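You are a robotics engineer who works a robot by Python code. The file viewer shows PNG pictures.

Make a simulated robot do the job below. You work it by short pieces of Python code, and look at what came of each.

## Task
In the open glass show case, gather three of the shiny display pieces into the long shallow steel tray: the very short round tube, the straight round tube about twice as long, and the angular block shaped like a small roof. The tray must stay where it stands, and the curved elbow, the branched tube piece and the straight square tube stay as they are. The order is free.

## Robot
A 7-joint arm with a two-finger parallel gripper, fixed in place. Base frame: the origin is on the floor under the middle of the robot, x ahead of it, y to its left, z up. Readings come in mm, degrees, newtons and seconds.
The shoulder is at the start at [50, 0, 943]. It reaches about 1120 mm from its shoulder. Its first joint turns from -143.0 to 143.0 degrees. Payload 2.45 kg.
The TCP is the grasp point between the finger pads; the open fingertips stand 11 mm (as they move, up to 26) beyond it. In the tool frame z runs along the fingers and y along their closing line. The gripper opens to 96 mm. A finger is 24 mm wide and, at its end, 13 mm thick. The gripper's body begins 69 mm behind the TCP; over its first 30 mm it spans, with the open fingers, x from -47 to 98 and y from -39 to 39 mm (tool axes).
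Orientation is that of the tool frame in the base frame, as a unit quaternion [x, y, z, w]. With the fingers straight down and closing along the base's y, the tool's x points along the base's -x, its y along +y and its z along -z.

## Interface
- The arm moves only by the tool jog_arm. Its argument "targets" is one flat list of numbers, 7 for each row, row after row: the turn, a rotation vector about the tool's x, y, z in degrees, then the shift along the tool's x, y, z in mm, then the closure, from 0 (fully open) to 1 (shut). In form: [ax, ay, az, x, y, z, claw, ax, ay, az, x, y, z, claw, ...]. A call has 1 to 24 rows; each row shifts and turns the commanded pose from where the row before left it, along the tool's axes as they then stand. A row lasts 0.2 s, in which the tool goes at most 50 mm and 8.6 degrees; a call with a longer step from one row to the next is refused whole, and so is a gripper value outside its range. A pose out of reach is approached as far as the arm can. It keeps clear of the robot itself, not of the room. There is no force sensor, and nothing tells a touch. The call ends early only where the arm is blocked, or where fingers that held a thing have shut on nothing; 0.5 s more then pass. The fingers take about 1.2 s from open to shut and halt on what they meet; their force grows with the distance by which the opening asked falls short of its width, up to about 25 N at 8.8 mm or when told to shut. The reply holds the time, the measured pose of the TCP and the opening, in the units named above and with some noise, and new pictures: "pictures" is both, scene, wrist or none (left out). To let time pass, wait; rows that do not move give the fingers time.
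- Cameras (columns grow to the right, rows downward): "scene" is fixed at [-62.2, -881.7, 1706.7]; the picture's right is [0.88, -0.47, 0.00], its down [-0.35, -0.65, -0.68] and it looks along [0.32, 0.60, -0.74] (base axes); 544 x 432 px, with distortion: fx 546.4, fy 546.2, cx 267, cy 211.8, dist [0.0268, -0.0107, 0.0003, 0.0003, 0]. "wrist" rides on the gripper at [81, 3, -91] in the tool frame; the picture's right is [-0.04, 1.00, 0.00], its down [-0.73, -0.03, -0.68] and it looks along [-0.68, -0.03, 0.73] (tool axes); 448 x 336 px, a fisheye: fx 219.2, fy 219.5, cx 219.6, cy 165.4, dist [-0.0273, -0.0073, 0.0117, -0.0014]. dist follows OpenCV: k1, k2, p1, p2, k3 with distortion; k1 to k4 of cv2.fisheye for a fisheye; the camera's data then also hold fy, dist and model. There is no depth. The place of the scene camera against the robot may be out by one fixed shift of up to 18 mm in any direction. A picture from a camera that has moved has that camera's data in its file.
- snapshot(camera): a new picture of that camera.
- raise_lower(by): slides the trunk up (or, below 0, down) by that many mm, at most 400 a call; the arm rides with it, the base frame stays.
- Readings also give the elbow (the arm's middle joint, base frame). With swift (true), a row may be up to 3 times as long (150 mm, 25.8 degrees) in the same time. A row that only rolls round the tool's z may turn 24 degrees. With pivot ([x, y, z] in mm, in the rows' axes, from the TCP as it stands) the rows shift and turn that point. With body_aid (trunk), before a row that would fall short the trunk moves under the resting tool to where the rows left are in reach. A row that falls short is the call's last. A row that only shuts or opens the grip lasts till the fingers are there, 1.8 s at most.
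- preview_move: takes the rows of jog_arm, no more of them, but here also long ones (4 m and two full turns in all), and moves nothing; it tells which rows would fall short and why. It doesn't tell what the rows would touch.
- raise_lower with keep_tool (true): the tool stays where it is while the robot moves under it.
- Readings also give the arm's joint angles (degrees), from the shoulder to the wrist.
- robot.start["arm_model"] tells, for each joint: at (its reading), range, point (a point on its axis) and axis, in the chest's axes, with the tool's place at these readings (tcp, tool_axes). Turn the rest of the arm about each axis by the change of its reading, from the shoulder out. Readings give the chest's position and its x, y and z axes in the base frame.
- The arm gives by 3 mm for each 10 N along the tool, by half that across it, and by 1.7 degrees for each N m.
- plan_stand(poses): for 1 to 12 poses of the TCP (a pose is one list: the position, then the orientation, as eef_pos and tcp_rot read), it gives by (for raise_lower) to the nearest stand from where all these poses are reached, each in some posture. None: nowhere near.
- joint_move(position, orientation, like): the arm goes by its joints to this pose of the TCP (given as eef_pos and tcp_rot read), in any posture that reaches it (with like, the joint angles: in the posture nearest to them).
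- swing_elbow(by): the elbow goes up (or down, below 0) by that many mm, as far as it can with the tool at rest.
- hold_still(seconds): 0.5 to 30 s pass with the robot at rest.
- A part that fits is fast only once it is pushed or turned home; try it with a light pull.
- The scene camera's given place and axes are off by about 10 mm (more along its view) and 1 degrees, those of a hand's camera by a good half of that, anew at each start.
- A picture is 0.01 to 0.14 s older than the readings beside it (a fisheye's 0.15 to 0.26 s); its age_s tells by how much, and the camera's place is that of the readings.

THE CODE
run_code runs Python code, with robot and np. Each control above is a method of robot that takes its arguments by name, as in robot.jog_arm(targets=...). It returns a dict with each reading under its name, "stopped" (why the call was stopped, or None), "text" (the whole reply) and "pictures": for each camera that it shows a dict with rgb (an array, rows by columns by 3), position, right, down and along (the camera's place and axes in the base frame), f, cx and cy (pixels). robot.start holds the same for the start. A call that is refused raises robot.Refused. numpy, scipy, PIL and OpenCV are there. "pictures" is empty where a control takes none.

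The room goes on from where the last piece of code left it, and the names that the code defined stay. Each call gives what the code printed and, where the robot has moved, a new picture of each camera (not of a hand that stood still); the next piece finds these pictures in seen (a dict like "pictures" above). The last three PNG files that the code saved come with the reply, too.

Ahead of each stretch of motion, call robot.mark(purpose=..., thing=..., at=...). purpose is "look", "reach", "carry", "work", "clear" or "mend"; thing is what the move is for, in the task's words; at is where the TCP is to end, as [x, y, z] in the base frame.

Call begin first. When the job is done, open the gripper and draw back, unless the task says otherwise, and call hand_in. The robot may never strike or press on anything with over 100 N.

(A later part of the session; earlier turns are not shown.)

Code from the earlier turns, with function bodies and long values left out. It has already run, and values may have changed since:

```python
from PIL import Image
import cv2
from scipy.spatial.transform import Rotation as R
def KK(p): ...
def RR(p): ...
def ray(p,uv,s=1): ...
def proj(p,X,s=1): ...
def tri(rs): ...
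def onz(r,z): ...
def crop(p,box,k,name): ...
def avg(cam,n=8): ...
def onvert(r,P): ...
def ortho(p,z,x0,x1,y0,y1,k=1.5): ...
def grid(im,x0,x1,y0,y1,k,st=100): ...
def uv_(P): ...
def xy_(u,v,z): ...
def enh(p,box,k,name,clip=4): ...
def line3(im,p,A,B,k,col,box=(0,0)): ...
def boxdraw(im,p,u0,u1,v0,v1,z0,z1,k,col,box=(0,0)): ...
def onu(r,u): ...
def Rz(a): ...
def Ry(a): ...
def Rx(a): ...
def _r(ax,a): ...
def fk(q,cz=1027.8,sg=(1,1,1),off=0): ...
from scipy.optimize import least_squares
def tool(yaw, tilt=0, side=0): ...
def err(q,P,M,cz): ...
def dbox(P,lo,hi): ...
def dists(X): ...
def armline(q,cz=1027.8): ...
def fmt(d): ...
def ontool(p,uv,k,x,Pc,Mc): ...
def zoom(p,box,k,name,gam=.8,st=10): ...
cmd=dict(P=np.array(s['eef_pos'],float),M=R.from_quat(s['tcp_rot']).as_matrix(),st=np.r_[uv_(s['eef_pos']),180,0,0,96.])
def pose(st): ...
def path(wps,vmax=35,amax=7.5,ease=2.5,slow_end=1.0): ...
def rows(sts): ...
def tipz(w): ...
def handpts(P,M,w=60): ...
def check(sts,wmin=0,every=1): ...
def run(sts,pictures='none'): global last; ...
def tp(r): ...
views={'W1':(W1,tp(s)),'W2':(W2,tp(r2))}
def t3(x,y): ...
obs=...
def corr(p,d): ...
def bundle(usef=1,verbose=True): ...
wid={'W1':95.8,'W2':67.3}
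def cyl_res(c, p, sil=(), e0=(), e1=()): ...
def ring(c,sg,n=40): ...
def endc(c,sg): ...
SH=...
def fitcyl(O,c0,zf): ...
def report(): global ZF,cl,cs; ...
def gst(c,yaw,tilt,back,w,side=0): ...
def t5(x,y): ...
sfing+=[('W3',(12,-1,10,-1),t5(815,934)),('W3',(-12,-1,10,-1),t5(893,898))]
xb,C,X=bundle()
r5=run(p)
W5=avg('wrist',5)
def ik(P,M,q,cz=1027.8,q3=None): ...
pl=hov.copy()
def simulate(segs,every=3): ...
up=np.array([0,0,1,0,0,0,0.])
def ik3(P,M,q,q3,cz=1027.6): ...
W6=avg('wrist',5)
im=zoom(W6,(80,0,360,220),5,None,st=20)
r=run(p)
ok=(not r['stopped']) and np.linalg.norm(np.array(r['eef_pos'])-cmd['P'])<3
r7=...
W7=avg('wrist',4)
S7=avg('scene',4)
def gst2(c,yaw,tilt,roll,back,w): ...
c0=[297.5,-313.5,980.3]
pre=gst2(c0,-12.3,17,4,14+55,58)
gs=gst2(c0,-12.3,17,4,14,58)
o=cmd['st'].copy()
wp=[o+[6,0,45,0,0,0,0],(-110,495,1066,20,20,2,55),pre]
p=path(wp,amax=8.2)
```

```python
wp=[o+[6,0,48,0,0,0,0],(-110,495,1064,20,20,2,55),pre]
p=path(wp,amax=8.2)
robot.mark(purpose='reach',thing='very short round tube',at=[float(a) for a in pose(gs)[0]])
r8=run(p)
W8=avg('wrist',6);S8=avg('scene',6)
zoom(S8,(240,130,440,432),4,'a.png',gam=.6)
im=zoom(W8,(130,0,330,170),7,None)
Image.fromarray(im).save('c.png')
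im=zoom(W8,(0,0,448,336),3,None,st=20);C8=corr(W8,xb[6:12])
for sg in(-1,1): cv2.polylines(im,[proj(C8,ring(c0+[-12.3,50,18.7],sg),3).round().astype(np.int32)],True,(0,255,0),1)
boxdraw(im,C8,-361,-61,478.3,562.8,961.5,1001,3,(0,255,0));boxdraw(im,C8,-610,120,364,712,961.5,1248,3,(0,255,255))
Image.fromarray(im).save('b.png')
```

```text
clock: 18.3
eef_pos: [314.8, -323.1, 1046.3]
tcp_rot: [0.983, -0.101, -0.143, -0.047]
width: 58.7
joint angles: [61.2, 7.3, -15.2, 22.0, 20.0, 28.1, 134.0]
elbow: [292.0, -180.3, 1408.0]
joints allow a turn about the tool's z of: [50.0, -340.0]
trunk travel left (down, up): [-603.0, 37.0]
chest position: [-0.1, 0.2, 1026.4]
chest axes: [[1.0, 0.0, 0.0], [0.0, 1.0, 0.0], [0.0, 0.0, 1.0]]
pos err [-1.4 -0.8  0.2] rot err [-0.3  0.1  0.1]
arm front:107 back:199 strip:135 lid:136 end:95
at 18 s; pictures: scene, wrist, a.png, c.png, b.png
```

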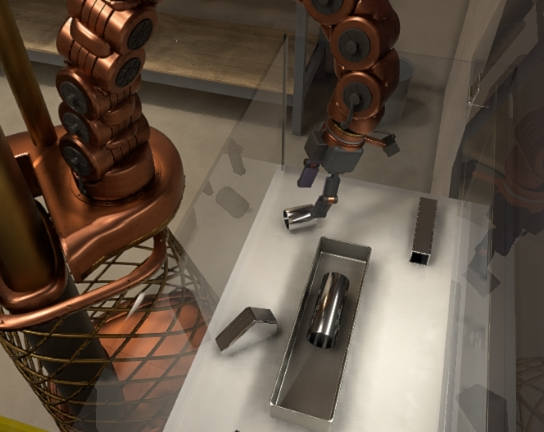

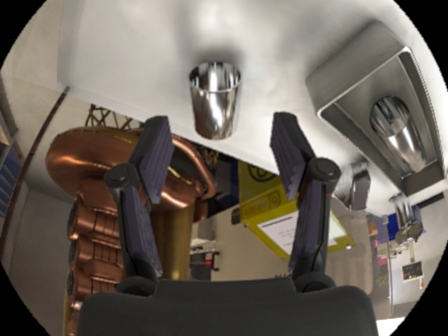

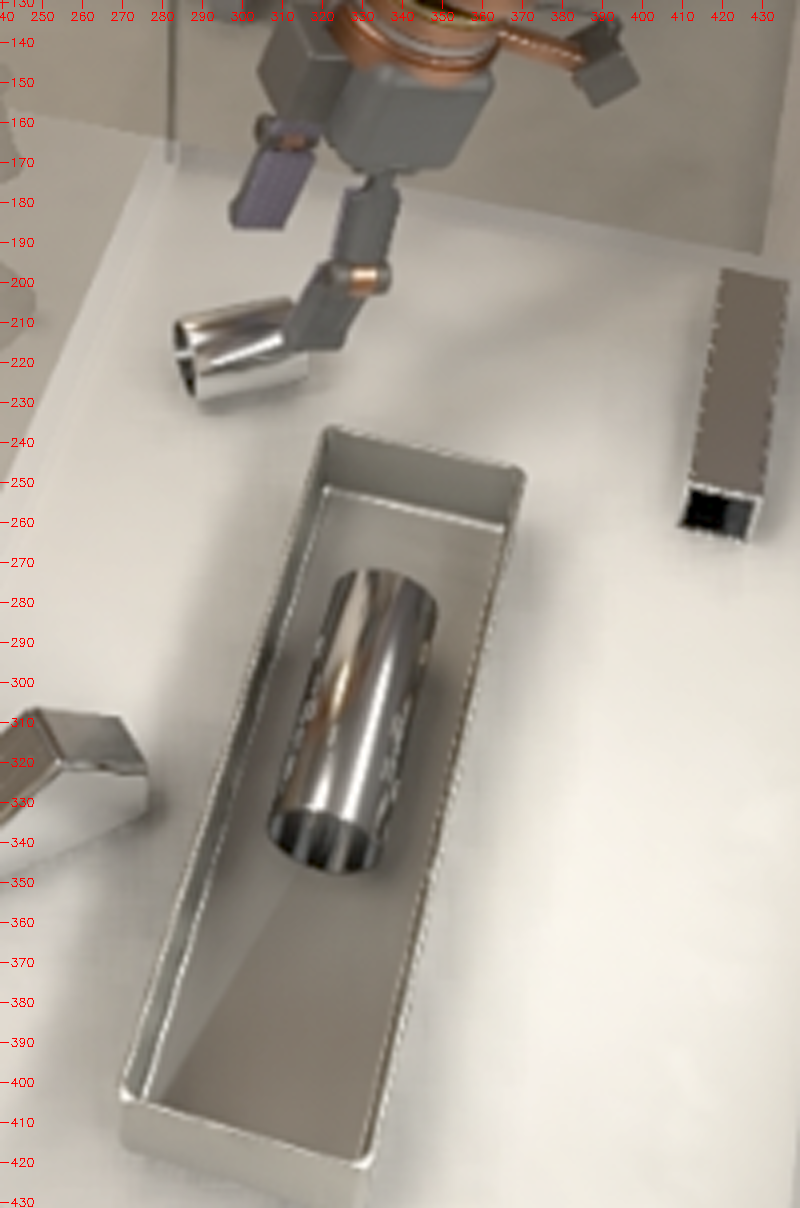

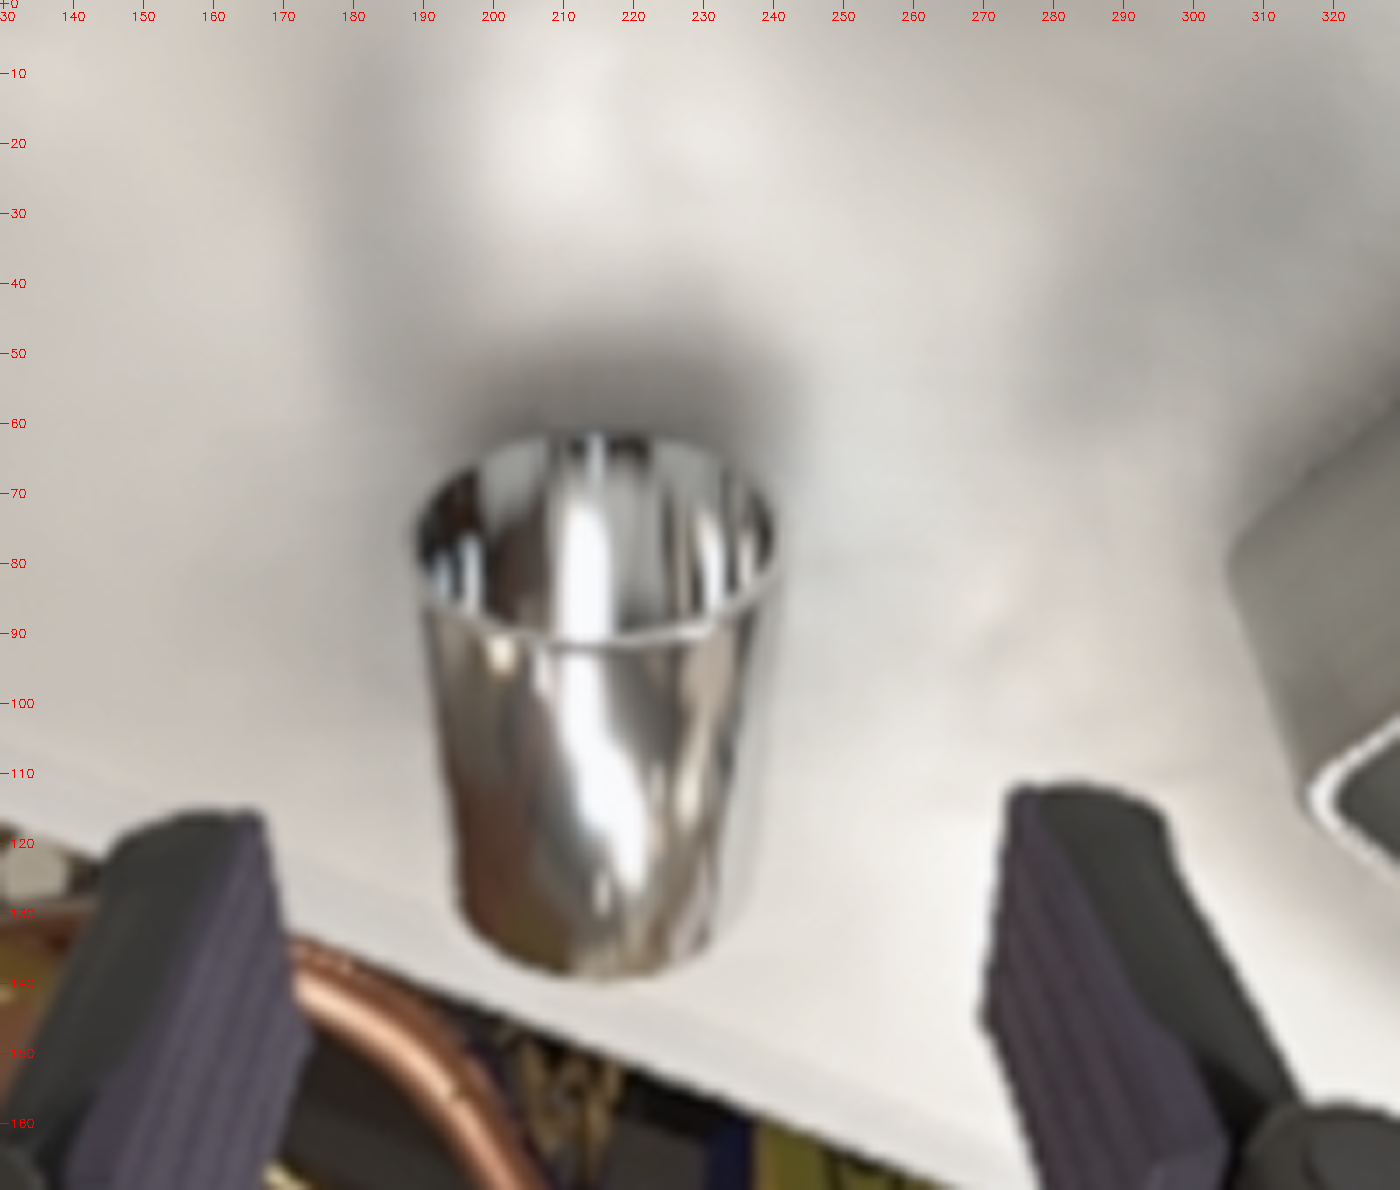

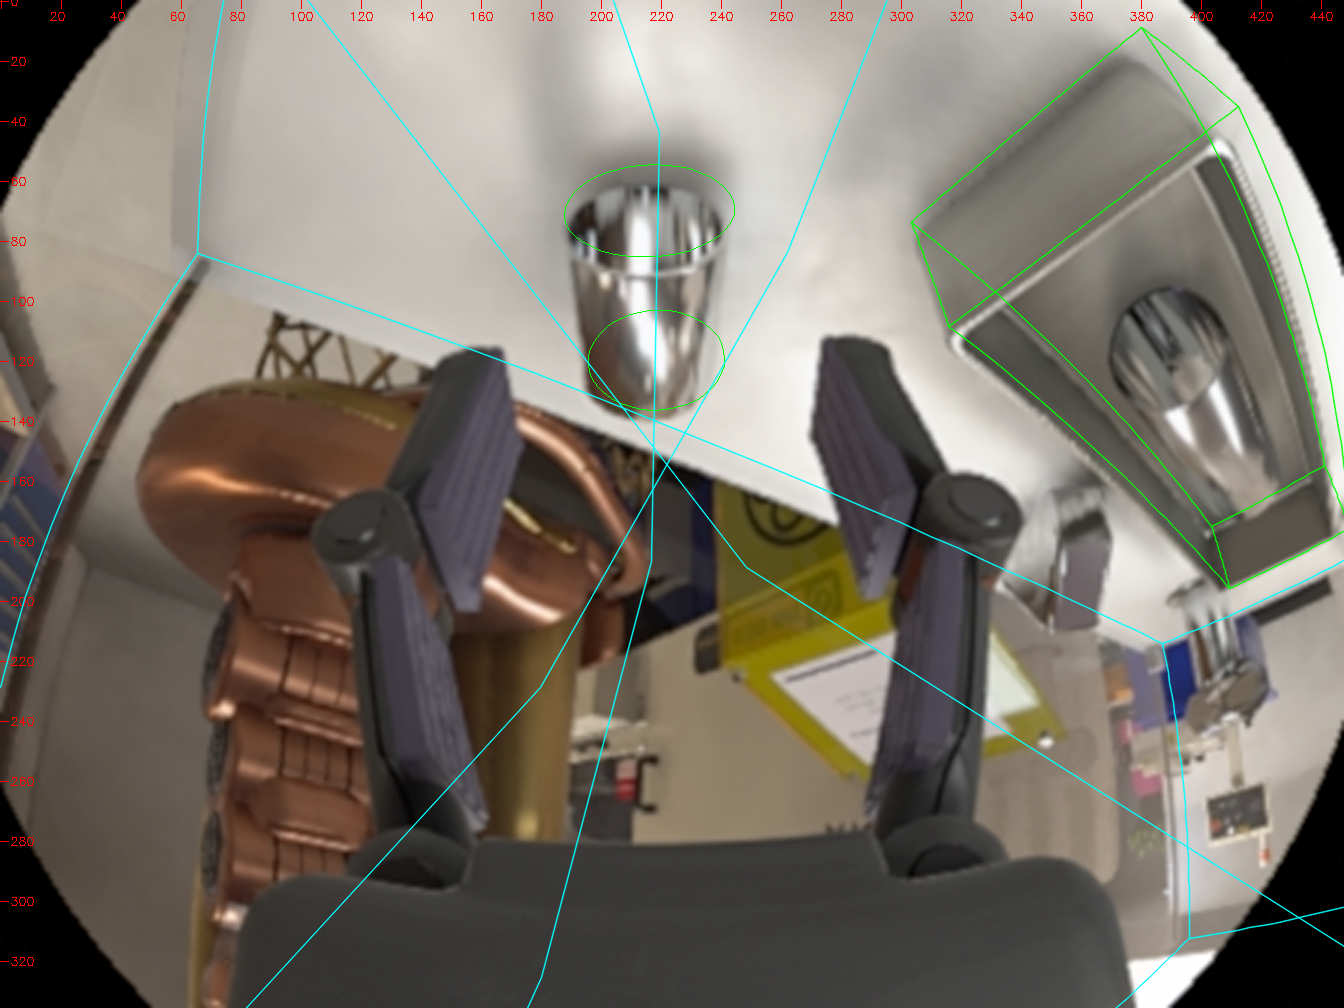

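```python
views['W8']=(W8,tp(r8));wid['W8']=58.7;views['W5']=(W5,tp(r5));views['W7']=(W7,tp(r7))
obs['FLt']['W8']=(316.7,113.5);obs['FRt']['W8']=t3(1225,142);obs['post']['W8']=(68.5,87)
obs['NLt']=dict(S=(269.8,404.3),W8=t3(1226,590),W7=t3(578,678));obs['NRt']=dict(S=(331.5,421.8),W7=t3(768,678))
obs['C'].update(W8=t3(1050,627),W5=(94.5,164),W7=t3(263,655));obs['D'].update(W8=t3(1097,628),W5=(118,171.5),W7=t3(349,673))
obs['E']=dict(S=(269,308.5),W5=(111,120.5));obs['F']=dict(S=(276,322),W5=(139,128.5));obs['G']=dict(S=(276,333),W5=(144.5,106.5))
sfing+=[('W8',(-11.5,-1,0,0),(298.6,186.4)),('W8',(11.5,-1,0,0),(310.1,186.6)),('W8',(12,1,10,-1),(325.1,216.9))]
xb,C,X=bundle()
SH['W8']=dict(sil=[(190.3,92),(194,125),(240.6,90),(236,122)],e1=[(188.2,77),(241.3,76),(214.5,61),(214.5,92.5)],e0=[(215,139.5),(200,135.5),(229,135.3)])
report()
im=zoom(W8,(130,0,330,170),7,None)
for sg in(-1,1): cv2.polylines(im,[(proj(C['W8'],ring(cs,sg),7)-[910,0]).round().astype(np.int32)],True,(0,255,0),1)
Image.fromarray(im).save('c.png')
```

```text
cost 62.84674902602783 scene [-5.7  3.6 27.3  0.9 -0.3 -0. ] wrist [-2.2  2.2 14.8  0.2  1.  -0.1] misc [ 43.1  11.1 961.1  -1.9] sd [2.7 2.5 3.1 0.2 0.2 0.2 0.4 0.5 0.7 0.2 0.1 0.1 0.7 0.3 1.7 0.6]
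res longN W1 [0.2 1.1]
res C W8 [2.6 1.6]
res D W8 [ 1.5 -0.7]
res D W7 [-1.7 -0.1]
W1 [ 3.6 -0.2  1.7 -0.1  3.5 -1.6  3.5  2.1 -1.3  0.4 -1.1  0.3 -3.5 -0.1
 -3.6  1.9]
W2 [-0.5 -0.4 -0.7 -0.5  1.6  3.2  2.3  3.3 -1.8  0.6 -0.7  0.1 -3.   3.2
 -2.   2.8]
W3 [ 1.1 -2.4  0.2 -0.8  2.7 -0.3  2.3 -0.8 -0.6 -2.5  0.2 -1.8 -2.8 -0.5
 -1.1 -1.2]
sf [-0.5 -0.1]
sf [ 0.5 -1.3]
sf [0.6 0.6]
sf [-1.9 -0.5]
sf [-1.2 -0.4]
sf [-0.1  0.2]
sf [0.2 0.2]
sf [-1.1 -1. ]
FLt [ 292.7 -385.3 1003.2] [ -65.5  479.4 1003.2]
FRt [ 349.7 -442.8 1003.4] [ -65.8  560.3 1003.4]
FLb [ 291.9 -391.1  969.2] [-70.1 483.  969.2]
FRb [ 346.8 -441.5  966.7] [-66.9 557.4 966.7]
post [ 338.  -172.4  960.9] [117.1 360.9 960.9]
plinth [ 342.  -153.6  960.8] [133.2 350.4 960.8]
longN [ 277.1 -560.4  986. ] [-200.3  592.2  986. ]
shortN [ 271.1 -307.5  981.3] [-25.8 409.1 981.3]
sqN [ 424.6 -481.8  975.2] [-40.5 641.  975.2]
bpost [ 585.6 -415.7  961.2] [120.1 708.1 961.2]
bin [1558.   933.3  228.6] [1761.7  441.7  228.6]
NLb [  85.6 -594.9  961.6] [-360.1  481.2  961.6]
A [  66.4 -458.4  971.6] [-277.2  371.1  971.6]
B [  65.5 -482.9  971.5] [-295.2  387.8  971.5]
C [ 120.9 -462.5 1022.1] [-241.6  412.5 1022.1]
D [ 118.4 -487.6 1021.8] [-261.1  428.5 1021.8]
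nbpost [  72.5 -935.7  960.8] [-610.4  712.9  960.8]
NLt [  84.2 -596.6 1003.5] [-362.4  481.4 1003.5]
NRt [ 140.1 -652.8 1005.9] [-362.5  560.7 1005.9]
E [ 153.4 -462.6  995.7] [-218.6  435.6  995.7]
F [ 153.1 -488.2  992.8] [-236.9  453.4  992.8]
G [ 151.7 -489.5  966.4] [-238.9  453.4  966.4]
[ 329.8 -572.7  984.7  -13.2  108.6   20.1] [-171.7  638.2  984.7] 1.8114911165374679
[ 294.7 -313.   981.9  -14.    49.5   18.2] [-13.  429.7 981.9] 1.2916727573394269
tray [ -65.5  478.7 1003.3]
tray [ -63.8  560.5 1003.3]
tray [-362.3  481.2 1003.3]
tray [-361.2  561.7 1003.3]
tray [ -78.1  478.6 1003.3]
tray [-354.2  479.  1003.3]
tray [ -74.4  562.9 1003.3]
tray [-338.4  562.1 1003.3]
(1415, 170) [ 117.1  643.  1257.7]
(1505, 0) [ 117.1  658.7 1344.6]
(1550, 203) [ 117.1  707.3 1250.7]
(857, 103) [ 117.1  361.6 1249.9]
(520, 710) [-323.4  363.2 1249.9]
(230, 1240) [-520.1  365.4 1249.9]
(1408, 312) [   8.1  647.4 1249.9]
(1393, 520) [-134.5  649.1 1249.9]
(1388, 650) [-206.1  651.3 1249.9]
at 18 s; pictures: c.png
```

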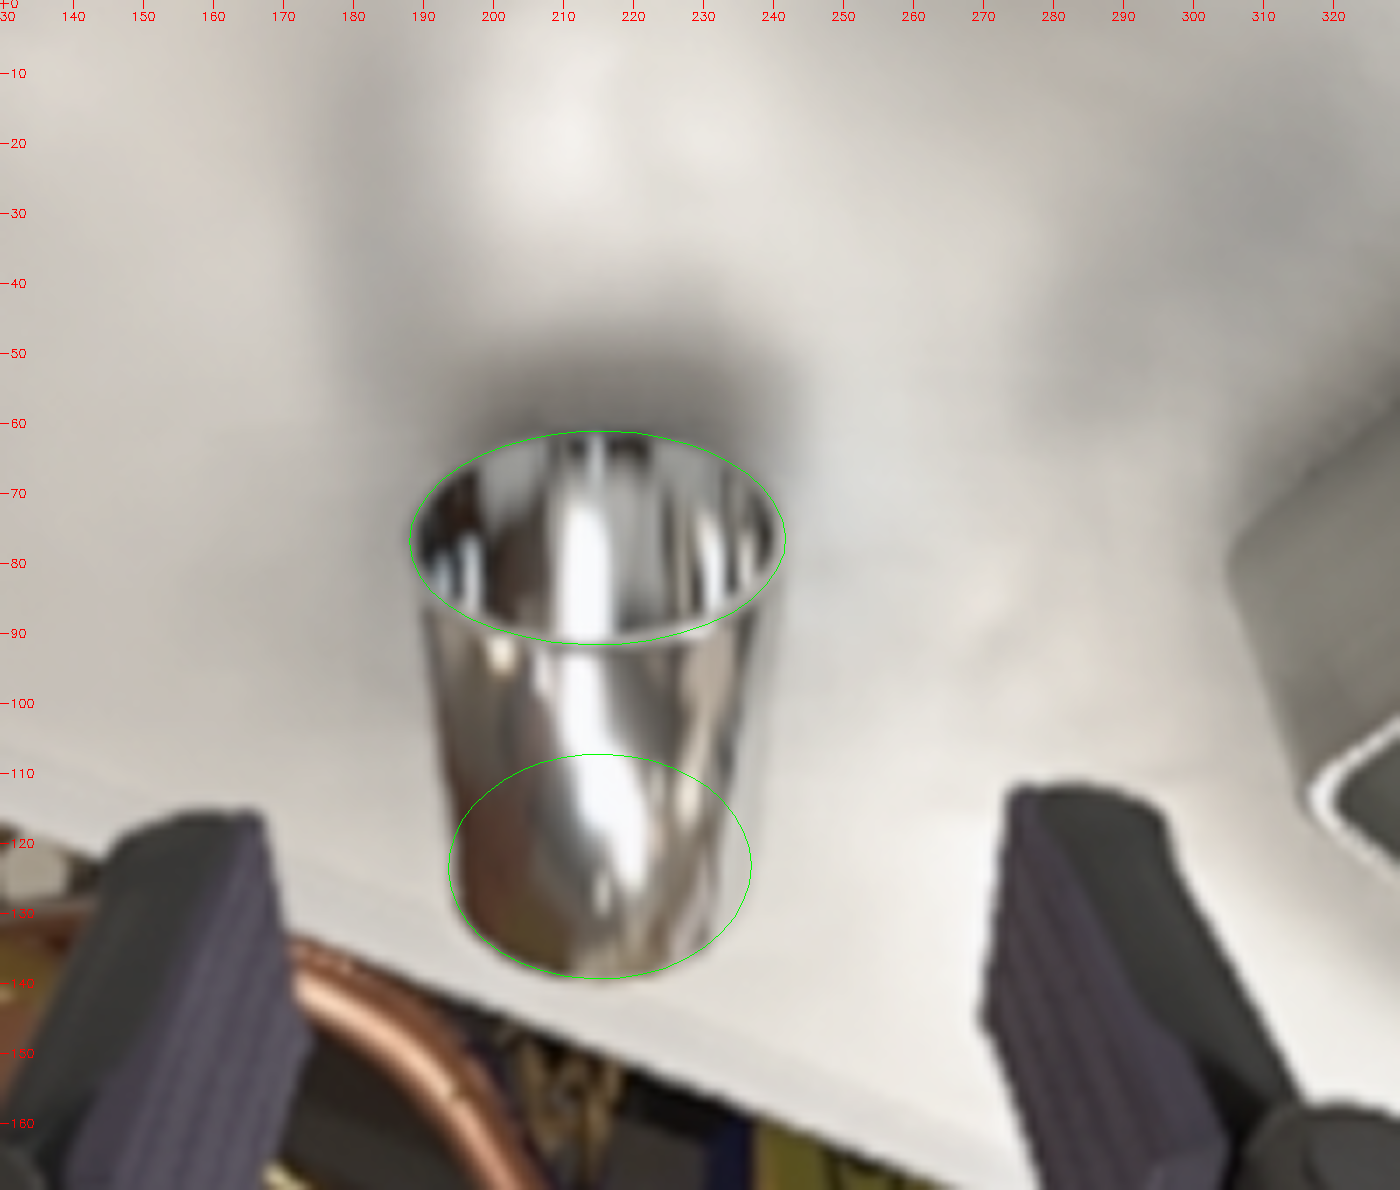

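```python
VF,VB,VL,UE,ZT=368,705,642,113,1254
BI=np.array([1.1,.7,0])
gs=gst2(np.array([294.7,-313,981.9])+BI,-13.7,17,3,15.3,58)
p=path([gs],vmax=22,ease=2);check(p)
gc=gs.copy();gc[6]=20
r9=run(np.vstack([p,gc]))
W9=avg('wrist',5);S9=avg('scene',5)
zoom(S9,(250,150,400,360),6,'a.png',gam=.6)
im=zoom(W9,(0,0,448,336),3,None,st=20);C9=corr(W9,xb[6:12])
for sg in(-1,1): cv2.polylines(im,[proj(C9,ring(cs,sg),3).round().astype(np.int32)],True,(0,255,0),1)
Image.fromarray(im).save('b.png')
def t4(x,y): return (240+(x+.5)/4-.5,130+(y+.5)/4-.5)
cl2=fitcyl({'S':dict(sil=[t4(268,826),t4(437,620),t4(330,590),t4(382,835)],c0=t4(324,841),e1=[t4(375,569),t4(410,577)]),'W8':dict(e1=[t3(1110,358),t3(1168,287),t3(1231,345),t3(1165,412)],e0=[t3(1255,518)])},list(xy_(-193,521,987))+[45,109,20.5],966)
```

```text
0 [  -5  450 1042  -11   17    4   58] [ 61   7 -15  22  20  28 134] e0 hand end 32 arm end 92
1 [  -6  446 1030  -12   17    4   58] [ 61   7 -15  23  21  27 134] e0 hand end 34 arm end 91
2 [  -8  440 1013  -12   17    3   58] [ 60   7 -16  24  21  26 134] e0 hand front 33 arm end 88
3 [ -10  436 1001  -13   17    3   58] [ 59   8 -16  24  22  25 134] e0 hand front 29 arm end 86
4 [-10 434 997 -13  17   3  58] [ 59   8 -16  25  22  25 133] e0 hand front 27 arm end 85
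every row is in reach
clock: 20.6
eef_pos: [299.6, -314.7, 995.4]
tcp_rot: [0.982, -0.114, -0.143, -0.045]
width: 37.4
joint angles: [59.0, 7.7, -15.4, 24.7, 21.5, 24.4, 133.8]
elbow: [298.2, -180.7, 1389.2]
joints allow a turn about the tool's z of: [50.0, -340.0]
trunk travel left (down, up): [-603.0, 37.0]
chest position: [-0.1, 0.2, 1026.4]
chest axes: [[1.0, 0.0, 0.0], [0.0, 1.0, 0.0], [0.0, 0.0, 1.0]]
pos err [-0.4 -0.6 -1.1] rot err [ 0.2  0.  -0. ]
arm front:94 back:212 strip:153 lid:155 end:84
[ 233.8 -502.3  989.1   45.5  109.6   21.1] [-189.8  520.5  989.1] 1.0264296129786885
at 21 s; pictures: scene, wrist, a.png, b.png
```

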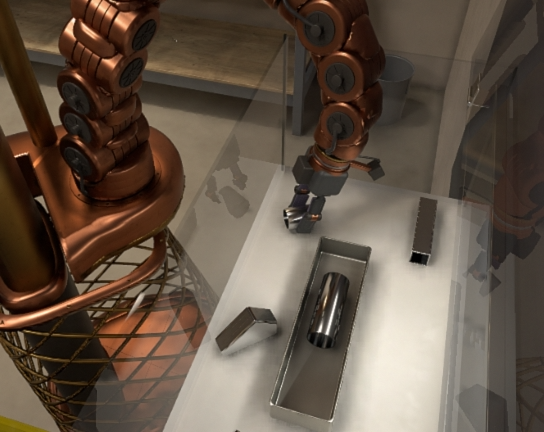

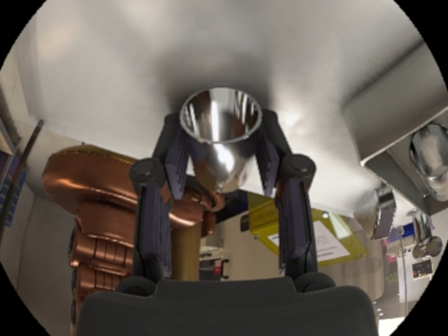

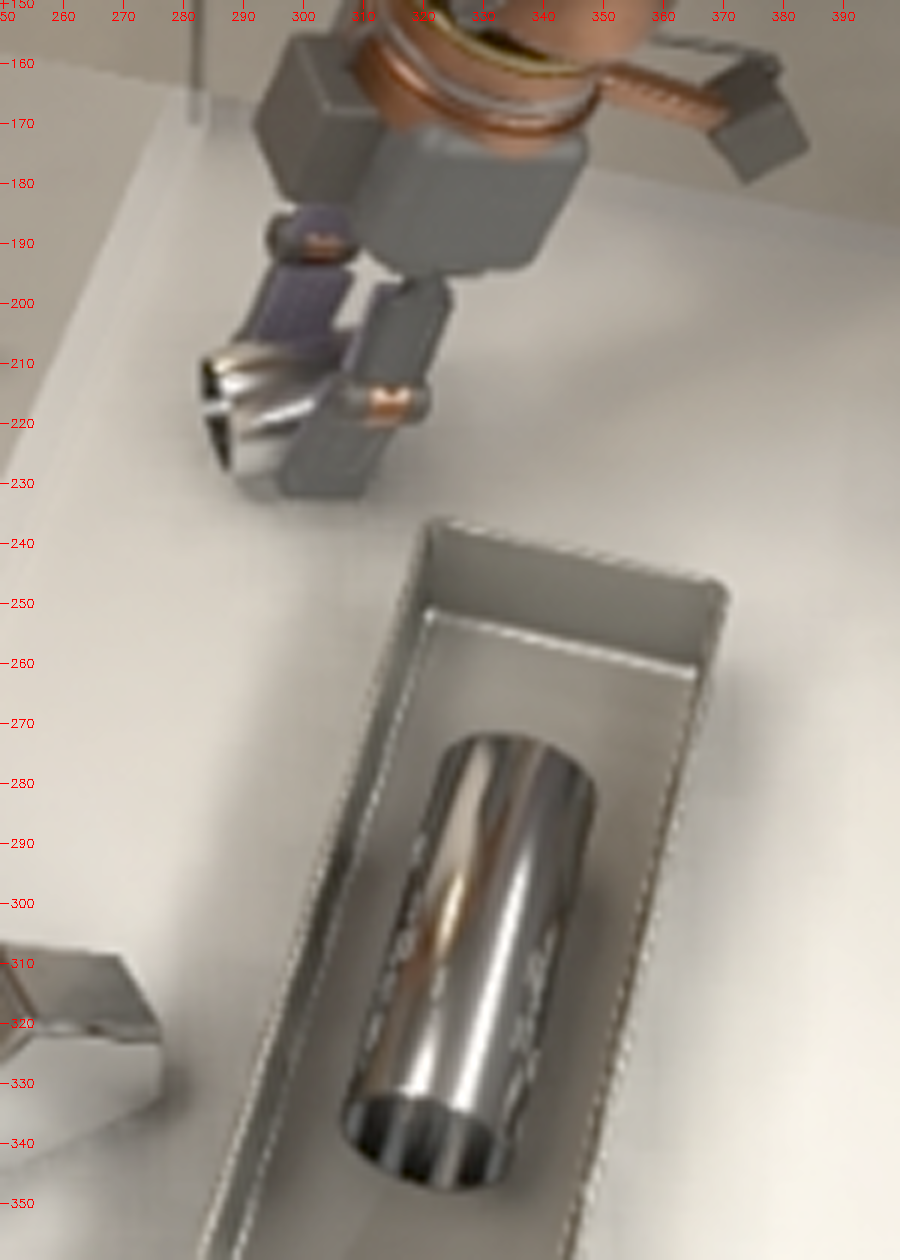

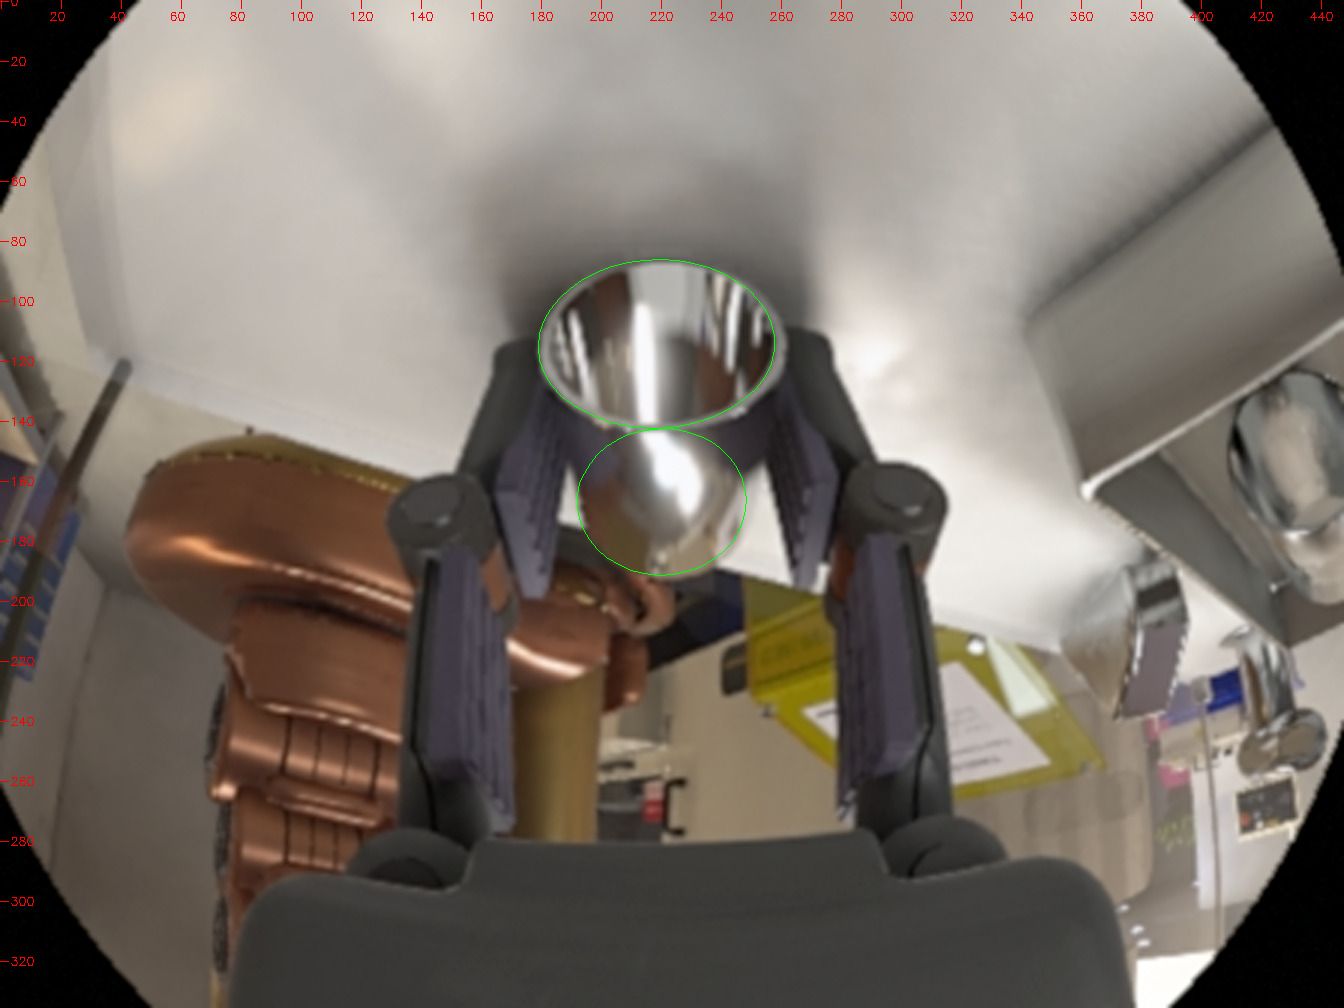

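```python
hov=gst2(xy_(-101,520.6,981.9+52)+BI*.7,45,17,0,15.3,20)
o=cmd['st'].copy()
p=path([o+[-2,6,48,2,0,0,0],(-52,480,1058,17,17,1.5,20),hov],amax=8.2);check(p,every=2)
robot.mark(purpose='carry',thing='very short round tube',at=[float(a) for a in xy_(hov[0],hov[1],1000)])
r10=run(p)
W10=avg('wrist',5);S10=avg('scene',5)
zoom(S10,(270,180,420,360),6,'a.png',gam=.6)
im=zoom(W10,(0,0,448,336),3,None,st=20);C10=corr(W10,xb[6:12])
for sg in(-1,1): cv2.polylines(im,[proj(C10,ring(cl2,sg),3).round().astype(np.int32)],True,(0,255,0),1)
boxdraw(im,C10,-363,-64,478.3,562.8,963,1003,3,(0,255,0))
Image.fromarray(im).save('b.png')
```

```text
0 [ -10  435 1005  -13   17    3   20] [ 59   7 -15  24  21  25 134] e0 hand front 27 arm end 88
2 [ -16  446 1049   -8   17    3   20] [ 61   7 -15  23  18  28 130] e0 hand end 36 arm end 97
4 [ -38  467 1057    8   17    2   20] [ 60   7 -14  22  13  27 117] e0 hand end 35 arm end 104
6 [ -61  489 1058   23   17    1   20] [ 60   7 -13  22   8  25 103] e0 hand end 44 arm end 115
8 [ -85  511 1053   38   17    0   20] [ 60   8 -11  23   3  22  89] e0 hand end 64 arm strip 123
10 [ -96  521 1049   45   17    0   20] [ 60   8 -10  23   1  21  83] e0 hand end 76 arm strip 121
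every row is in reach
clock: 23.3
eef_pos: [300.5, -437.9, 1048.4]
tcp_rot: [0.913, 0.38, -0.136, 0.055]
width: 37.4
joint angles: [59.2, 7.8, -9.0, 22.9, -0.3, 20.7, 83.4]
elbow: [263.2, -214.6, 1415.6]
joints allow a turn about the tool's z of: [100.0, -280.0]
trunk travel left (down, up): [-603.0, 37.0]
chest position: [-0.1, 0.2, 1026.4]
chest axes: [[1.0, 0.0, 0.0], [0.0, 1.0, 0.0], [0.0, 0.0, 1.0]]
pos err [-0.1 -2.  -0.1] rot err [ 0.1  0.1 -0.2]
arm front:133 back:183 strip:120 lid:120 end:138
at 23 s; pictures: scene, wrist, a.png, b.png
```

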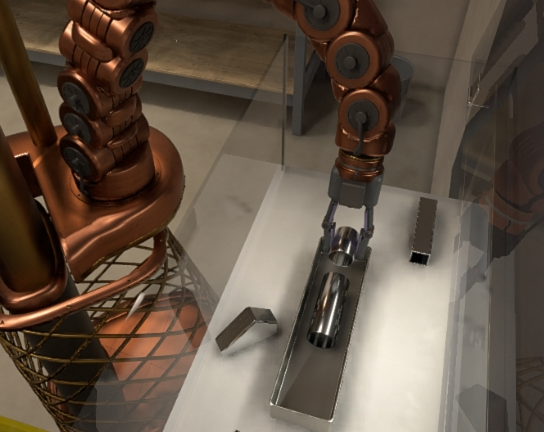

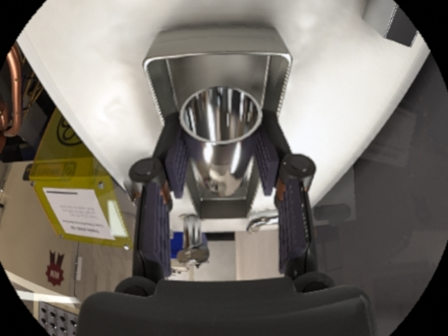

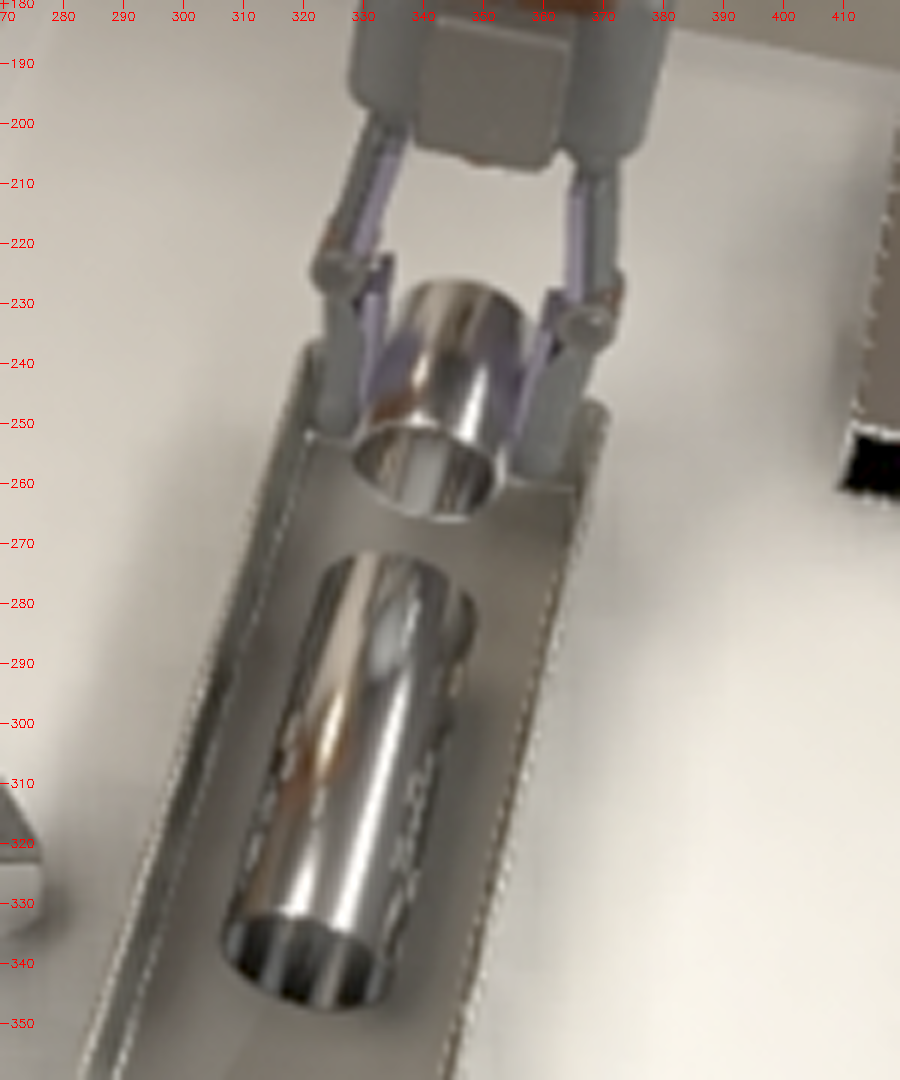

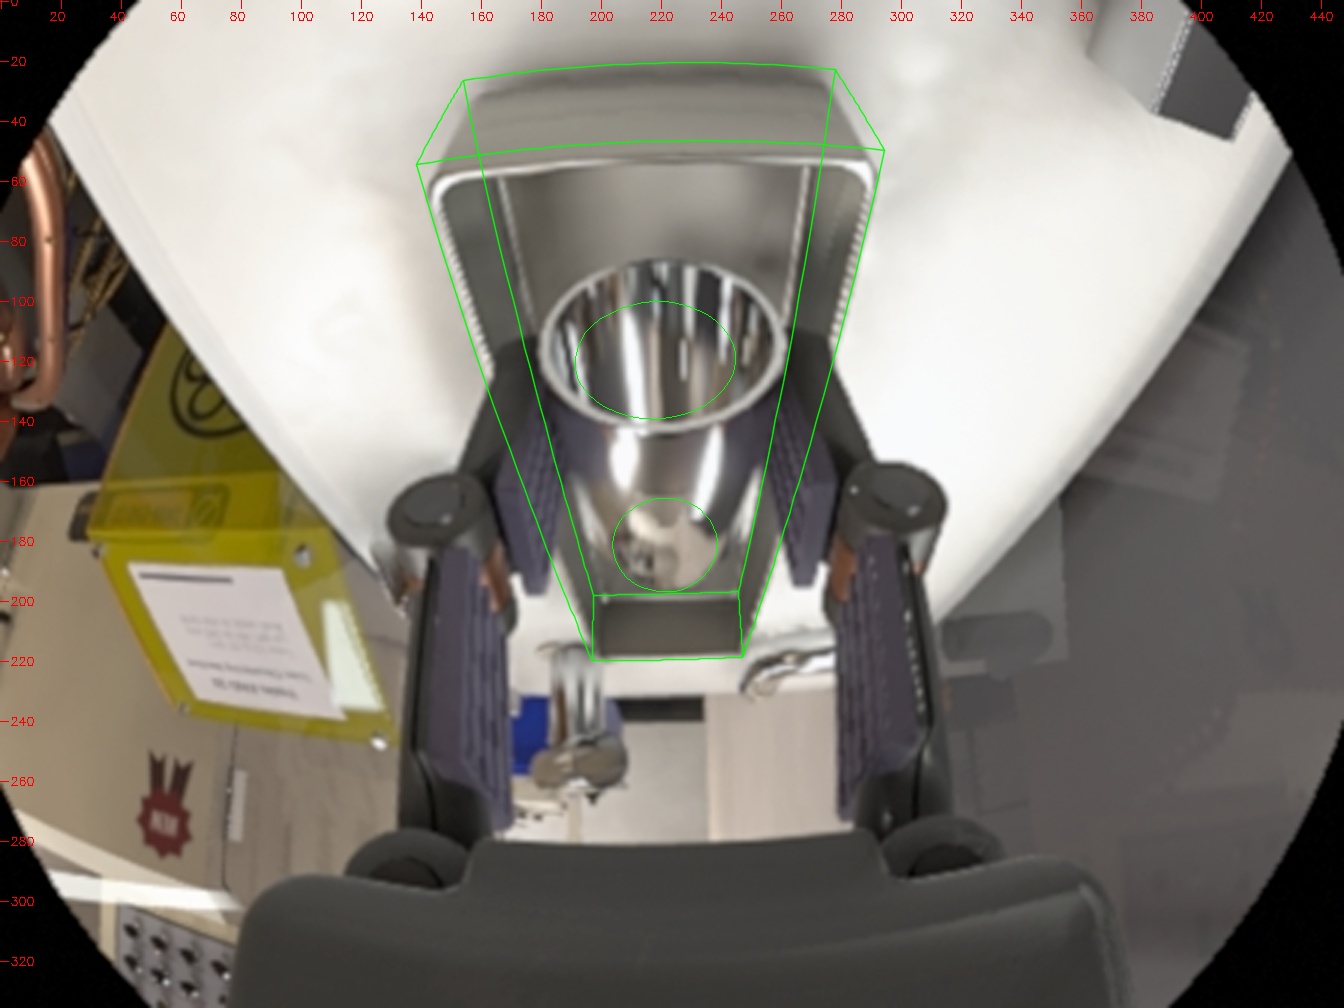

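```python
print('near end',uv_(onz(ray(C['S'],(340,257.8)),1034)))
pl=cmd['st'].copy();pl[0]-=.5;pl[1]-=.3;pl[2]=1000.4
r=run(path([pl],vmax=20,ease=2,slow_end=1.5))
if (not r['stopped']) and np.linalg.norm(np.array(r['eef_pos'])-cmd['P'])<3:
    robot.mark(purpose='clear',thing='very short round tube',at=[float(a) for a in xy_(pl[0],pl[1],1050)])
    o=pl.copy();o[6]=46
    r11=run([o])
W11=avg('wrist',4);S11=avg('scene',4)
zoom(S11,(270,180,420,360),6,'a.png',gam=.6);zoom(W11,(0,0,448,336),3,'b.png',st=20)
```

```text
near end [-125.3  520.7 1034. ]
clock: 24.7
eef_pos: [299.1, -437.5, 999.4]
tcp_rot: [0.914, 0.379, -0.136, 0.054]
width: 37.4
joint angles: [58.8, 8.8, -9.7, 24.3, 0.6, 17.9, 84.8]
elbow: [276.3, -225.3, 1386.1]
joints allow a turn about the tool's z of: [110.0, -280.0]
trunk travel left (down, up): [-603.0, 37.0]
chest position: [-0.1, 0.1, 1026.4]
chest axes: [[1.0, 0.0, 0.0], [0.0, 1.0, 0.0001], [0.0, -0.0001, 1.0]]
pos err [-1.  -1.5 -1. ] rot err [ 0.2  0.2 -0.1]
arm front:106 back:183 strip:126 lid:131 end:122
clock: 29.9
eef_pos: [299.2, -437.6, 999.3]
tcp_rot: [0.914, 0.379, -0.136, 0.054]
width: 45.0
joint angles: [58.8, 8.8, -9.7, 24.3, 0.6, 17.9, 84.8]
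elbow: [276.3, -225.3, 1386.1]
joints allow a turn about the tool's z of: [110.0, -280.0]
trunk travel left (down, up): [-603.0, 37.0]
chest position: [-0.1, 0.1, 1026.4]
chest axes: [[1.0, 0.0, 0.0], [0.0, 1.0, 0.0001], [0.0, -0.0001, 1.0]]
pos err [-0.9 -1.6 -1.1] rot err [ 0.2  0.2 -0.1]
arm front:106 back:183 strip:126 lid:131 end:122
at 30 s; pictures: scene, wrist, a.png, b.png
```

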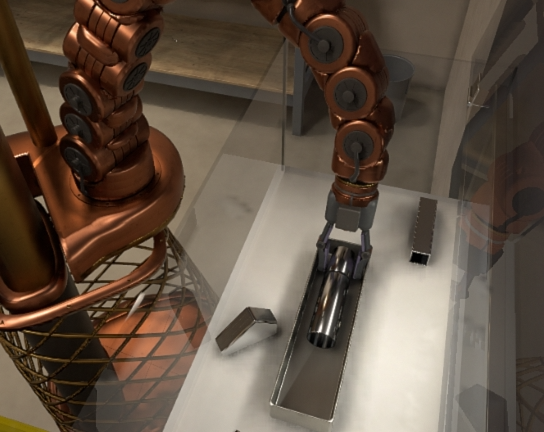

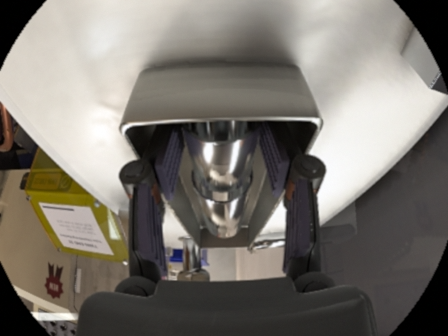

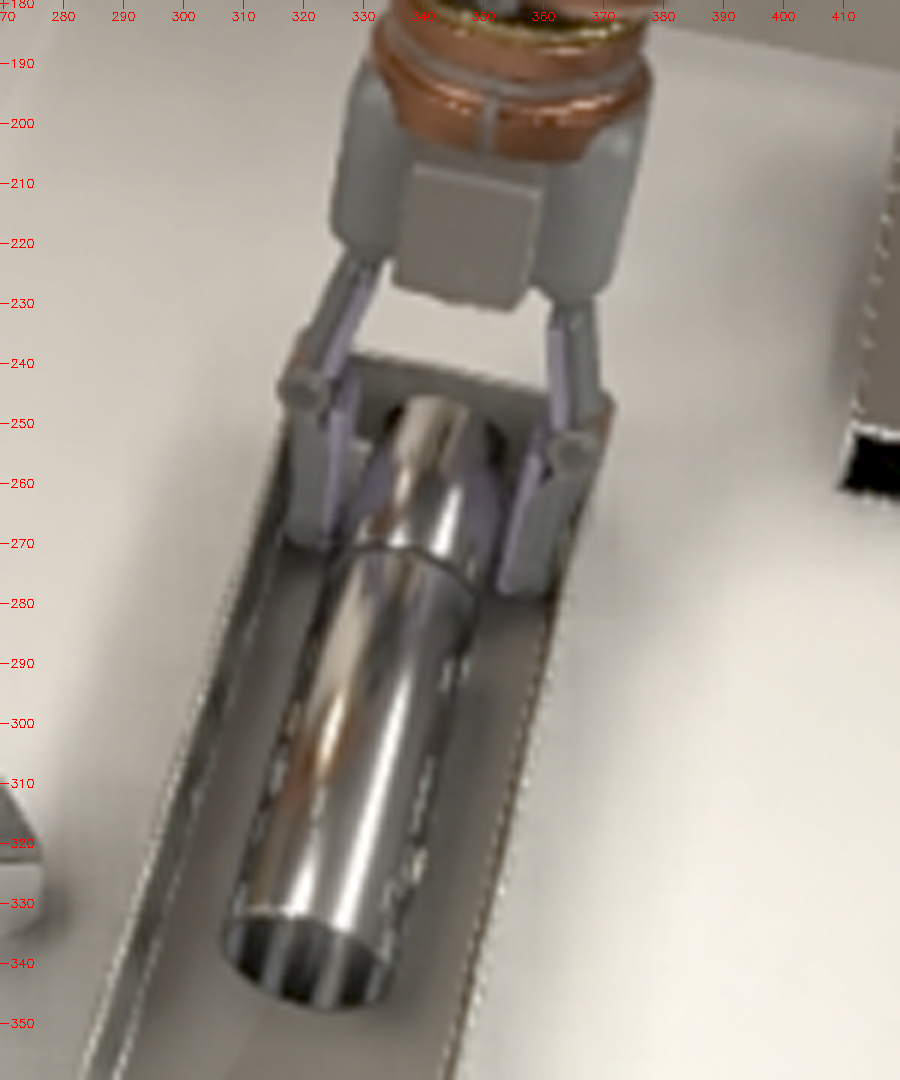

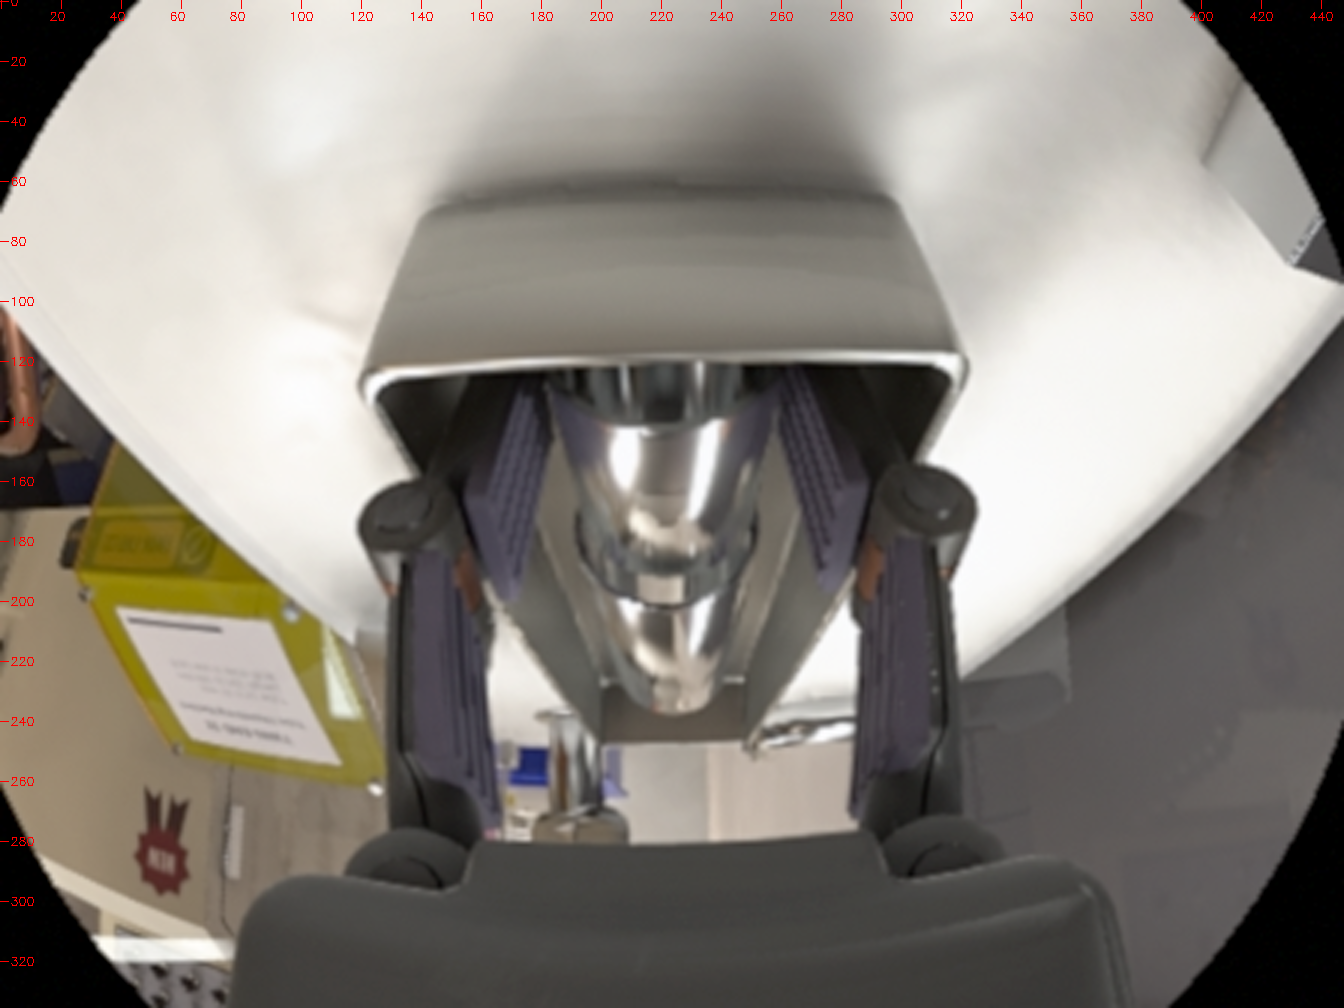

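```python
BI=np.array([.7,1.2,.6])
cr=np.array([115.5,-473.7,988])
pre=gst2(cr+BI,-3,27,0,14+66,48);gr=gst2(cr+BI,-3,27,0,14,48)
o=cmd['st'].copy()
wp=[o+[0,0,52,0,1,0,0],(-160,485,1075,20,23,0,48),pre]
hv=gst2(xy_(-297,521,988+55),45,27,0,14,12)
simulate([wp,[gr],[gr+[8,16,52,2,0,0,-36],(-262,478,1064,24,27,0,12),hv],[hv-50*up]],every=2)
p=path(wp,amax=8.2);print(robot.preview_move(targets=rows(p))['text'])
```

```text
1 [ -96  520 1028   45   17    0   46] [ 59   8 -10  24   0  19  84] e0 hand end 76 arm front:121 back:185 strip:122 lid:124 end:130
3 [-116  510 1068   37   20    0   47] [ 62   7 -11  22   0  22  90] e0 hand end 91 arm front:143 back:186 strip:123 lid:123 end:150
5 [-151  490 1075   23   22    0   48] [ 67   8 -12  21   0  25  99] e0 hand front 79 arm front:136 back:186 strip:123 lid:123 end:177
7 [-190  467 1072    9   25    0   48] [ 73   9 -13  20   0  26 108] e0 hand front 56 arm front:123 back:187 strip:123 lid:124 end:195
9 [-223  447 1062   -1   27    0   48] [ 78  10 -13  20  -1  27 115] e0 hand front 37 arm front:111 back:190 strip:127 lid:127 end:203
10 [-228  443 1060   -3   27    0   48] [ 79  10 -13  19  -1  28 116] e0 hand front 34 arm front:109 back:190 strip:127 lid:127 end:204
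--
1 [-234  436 1041   -3   27    0   48] [ 79  10 -13  20  -1  26 116] e0 hand front 27 arm front:101 back:198 strip:135 lid:136 end:202
3 [-246  423 1006   -3   27    0   48] [ 80  10 -14  22  -1  24 116] e0 hand front 14 arm front:88 back:211 strip:150 lid:151 end:199
4 [-248  421 1001   -3   27    0   48] [ 80  10 -14  22  -1  23 116] e0 hand front 12 arm front:86 back:213 strip:152 lid:153 end:199
--
1 [-242  428 1031   -2   27    0   26] [ 79  10 -13  21  -1  25 115] e0 hand front 26 arm front:93 back:206 strip:144 lid:146 end:204
3 [-247  456 1061    9   27    0   12] [ 78   9 -13  20  -4  25 106] e0 hand front 50 arm front:114 back:192 strip:129 lid:130 end:208
5 [-262  477 1064   24   27    0   12] [ 77   9 -12  21  -7  23  93] e0 hand front 69 arm front:126 back:193 strip:130 lid:130 end:212
7 [-280  506 1060   38   27    0   12] [ 76  10 -10  21 -10  20  81] e0 hand front 99 arm front:126 back:187 strip:124 lid:124 end:220
9 [-291  521 1055   45   27    0   12] [ 76  10  -9  21 -12  19  75] e0 hand strip 94 arm front:122 back:184 strip:121 lid:121 end:225
--
1 [-291  521 1030   45   27    0   12] [ 76  10  -9  21 -12  17  77] e0 hand strip 109 arm front:108 back:184 strip:122 lid:126 end:218
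3 [-291  521 1005   45   27    0   12] [ 77  11 -10  22 -12  16  78] e0 hand front 114 arm front:96 back:184 strip:129 lid:133 end:210
--
every row is in reach
at 30 s; pictures: scene, wrist
```

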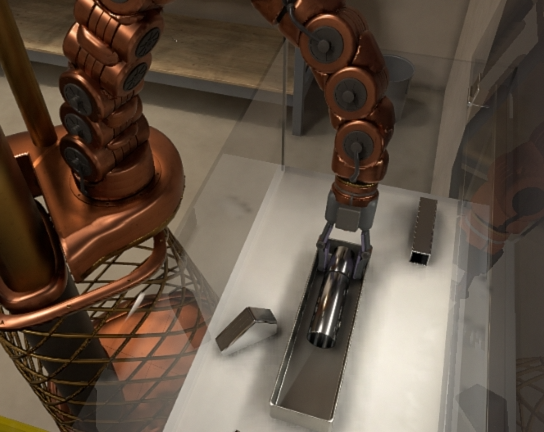

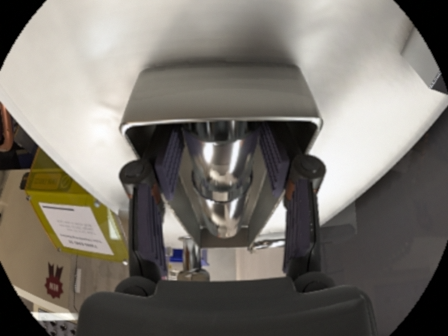

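```python
robot.mark(purpose='reach',thing='angular block shaped like a small roof',at=[float(a) for a in pose(gr)[0]])
r12=run(p)
W12=avg('wrist',5);S12=avg('scene',5)
zoom(S12,(190,200,400,400),6,'a.png',gam=.6)
C12=corr(W12,xb[6:12])
im=zoom(W12,(130,30,320,210),7,None)
for n in 'ABCDEFG':
    q=(proj(C12,X[n],7)[0]-[910,210]).astype(int);cv2.circle(im,tuple(int(a) for a in q),3,(0,255,0),-1);cv2.putText(im,n,(int(q[0])+5,int(q[1])),0,.6,(0,255,0),1)
Image.fromarray(im).save('b.png')
```

```text
clock: 33.0
eef_pos: [152.5, -475.5, 1059.6]
tcp_rot: [0.972, -0.026, -0.233, -0.005]
width: 48.6
joint angles: [79.5, 9.6, -14.1, 19.4, 0.4, 27.6, 115.4]
elbow: [227.1, -279.9, 1397.0]
joints allow a turn about the tool's z of: [60.0, -300.0]
trunk travel left (down, up): [-603.0, 37.0]
chest position: [-0.1, 0.1, 1026.4]
chest axes: [[1.0, 0.0, 0.0], [0.0, 1.0, 0.0001], [0.0, -0.0001, 1.0]]
pos err [ 0.  -1.1 -0.3] rot err [-0.1  0.   0.1]
arm front:108 back:191 strip:128 lid:128 end:202
at 33 s; pictures: scene, wrist, a.png, b.png
```

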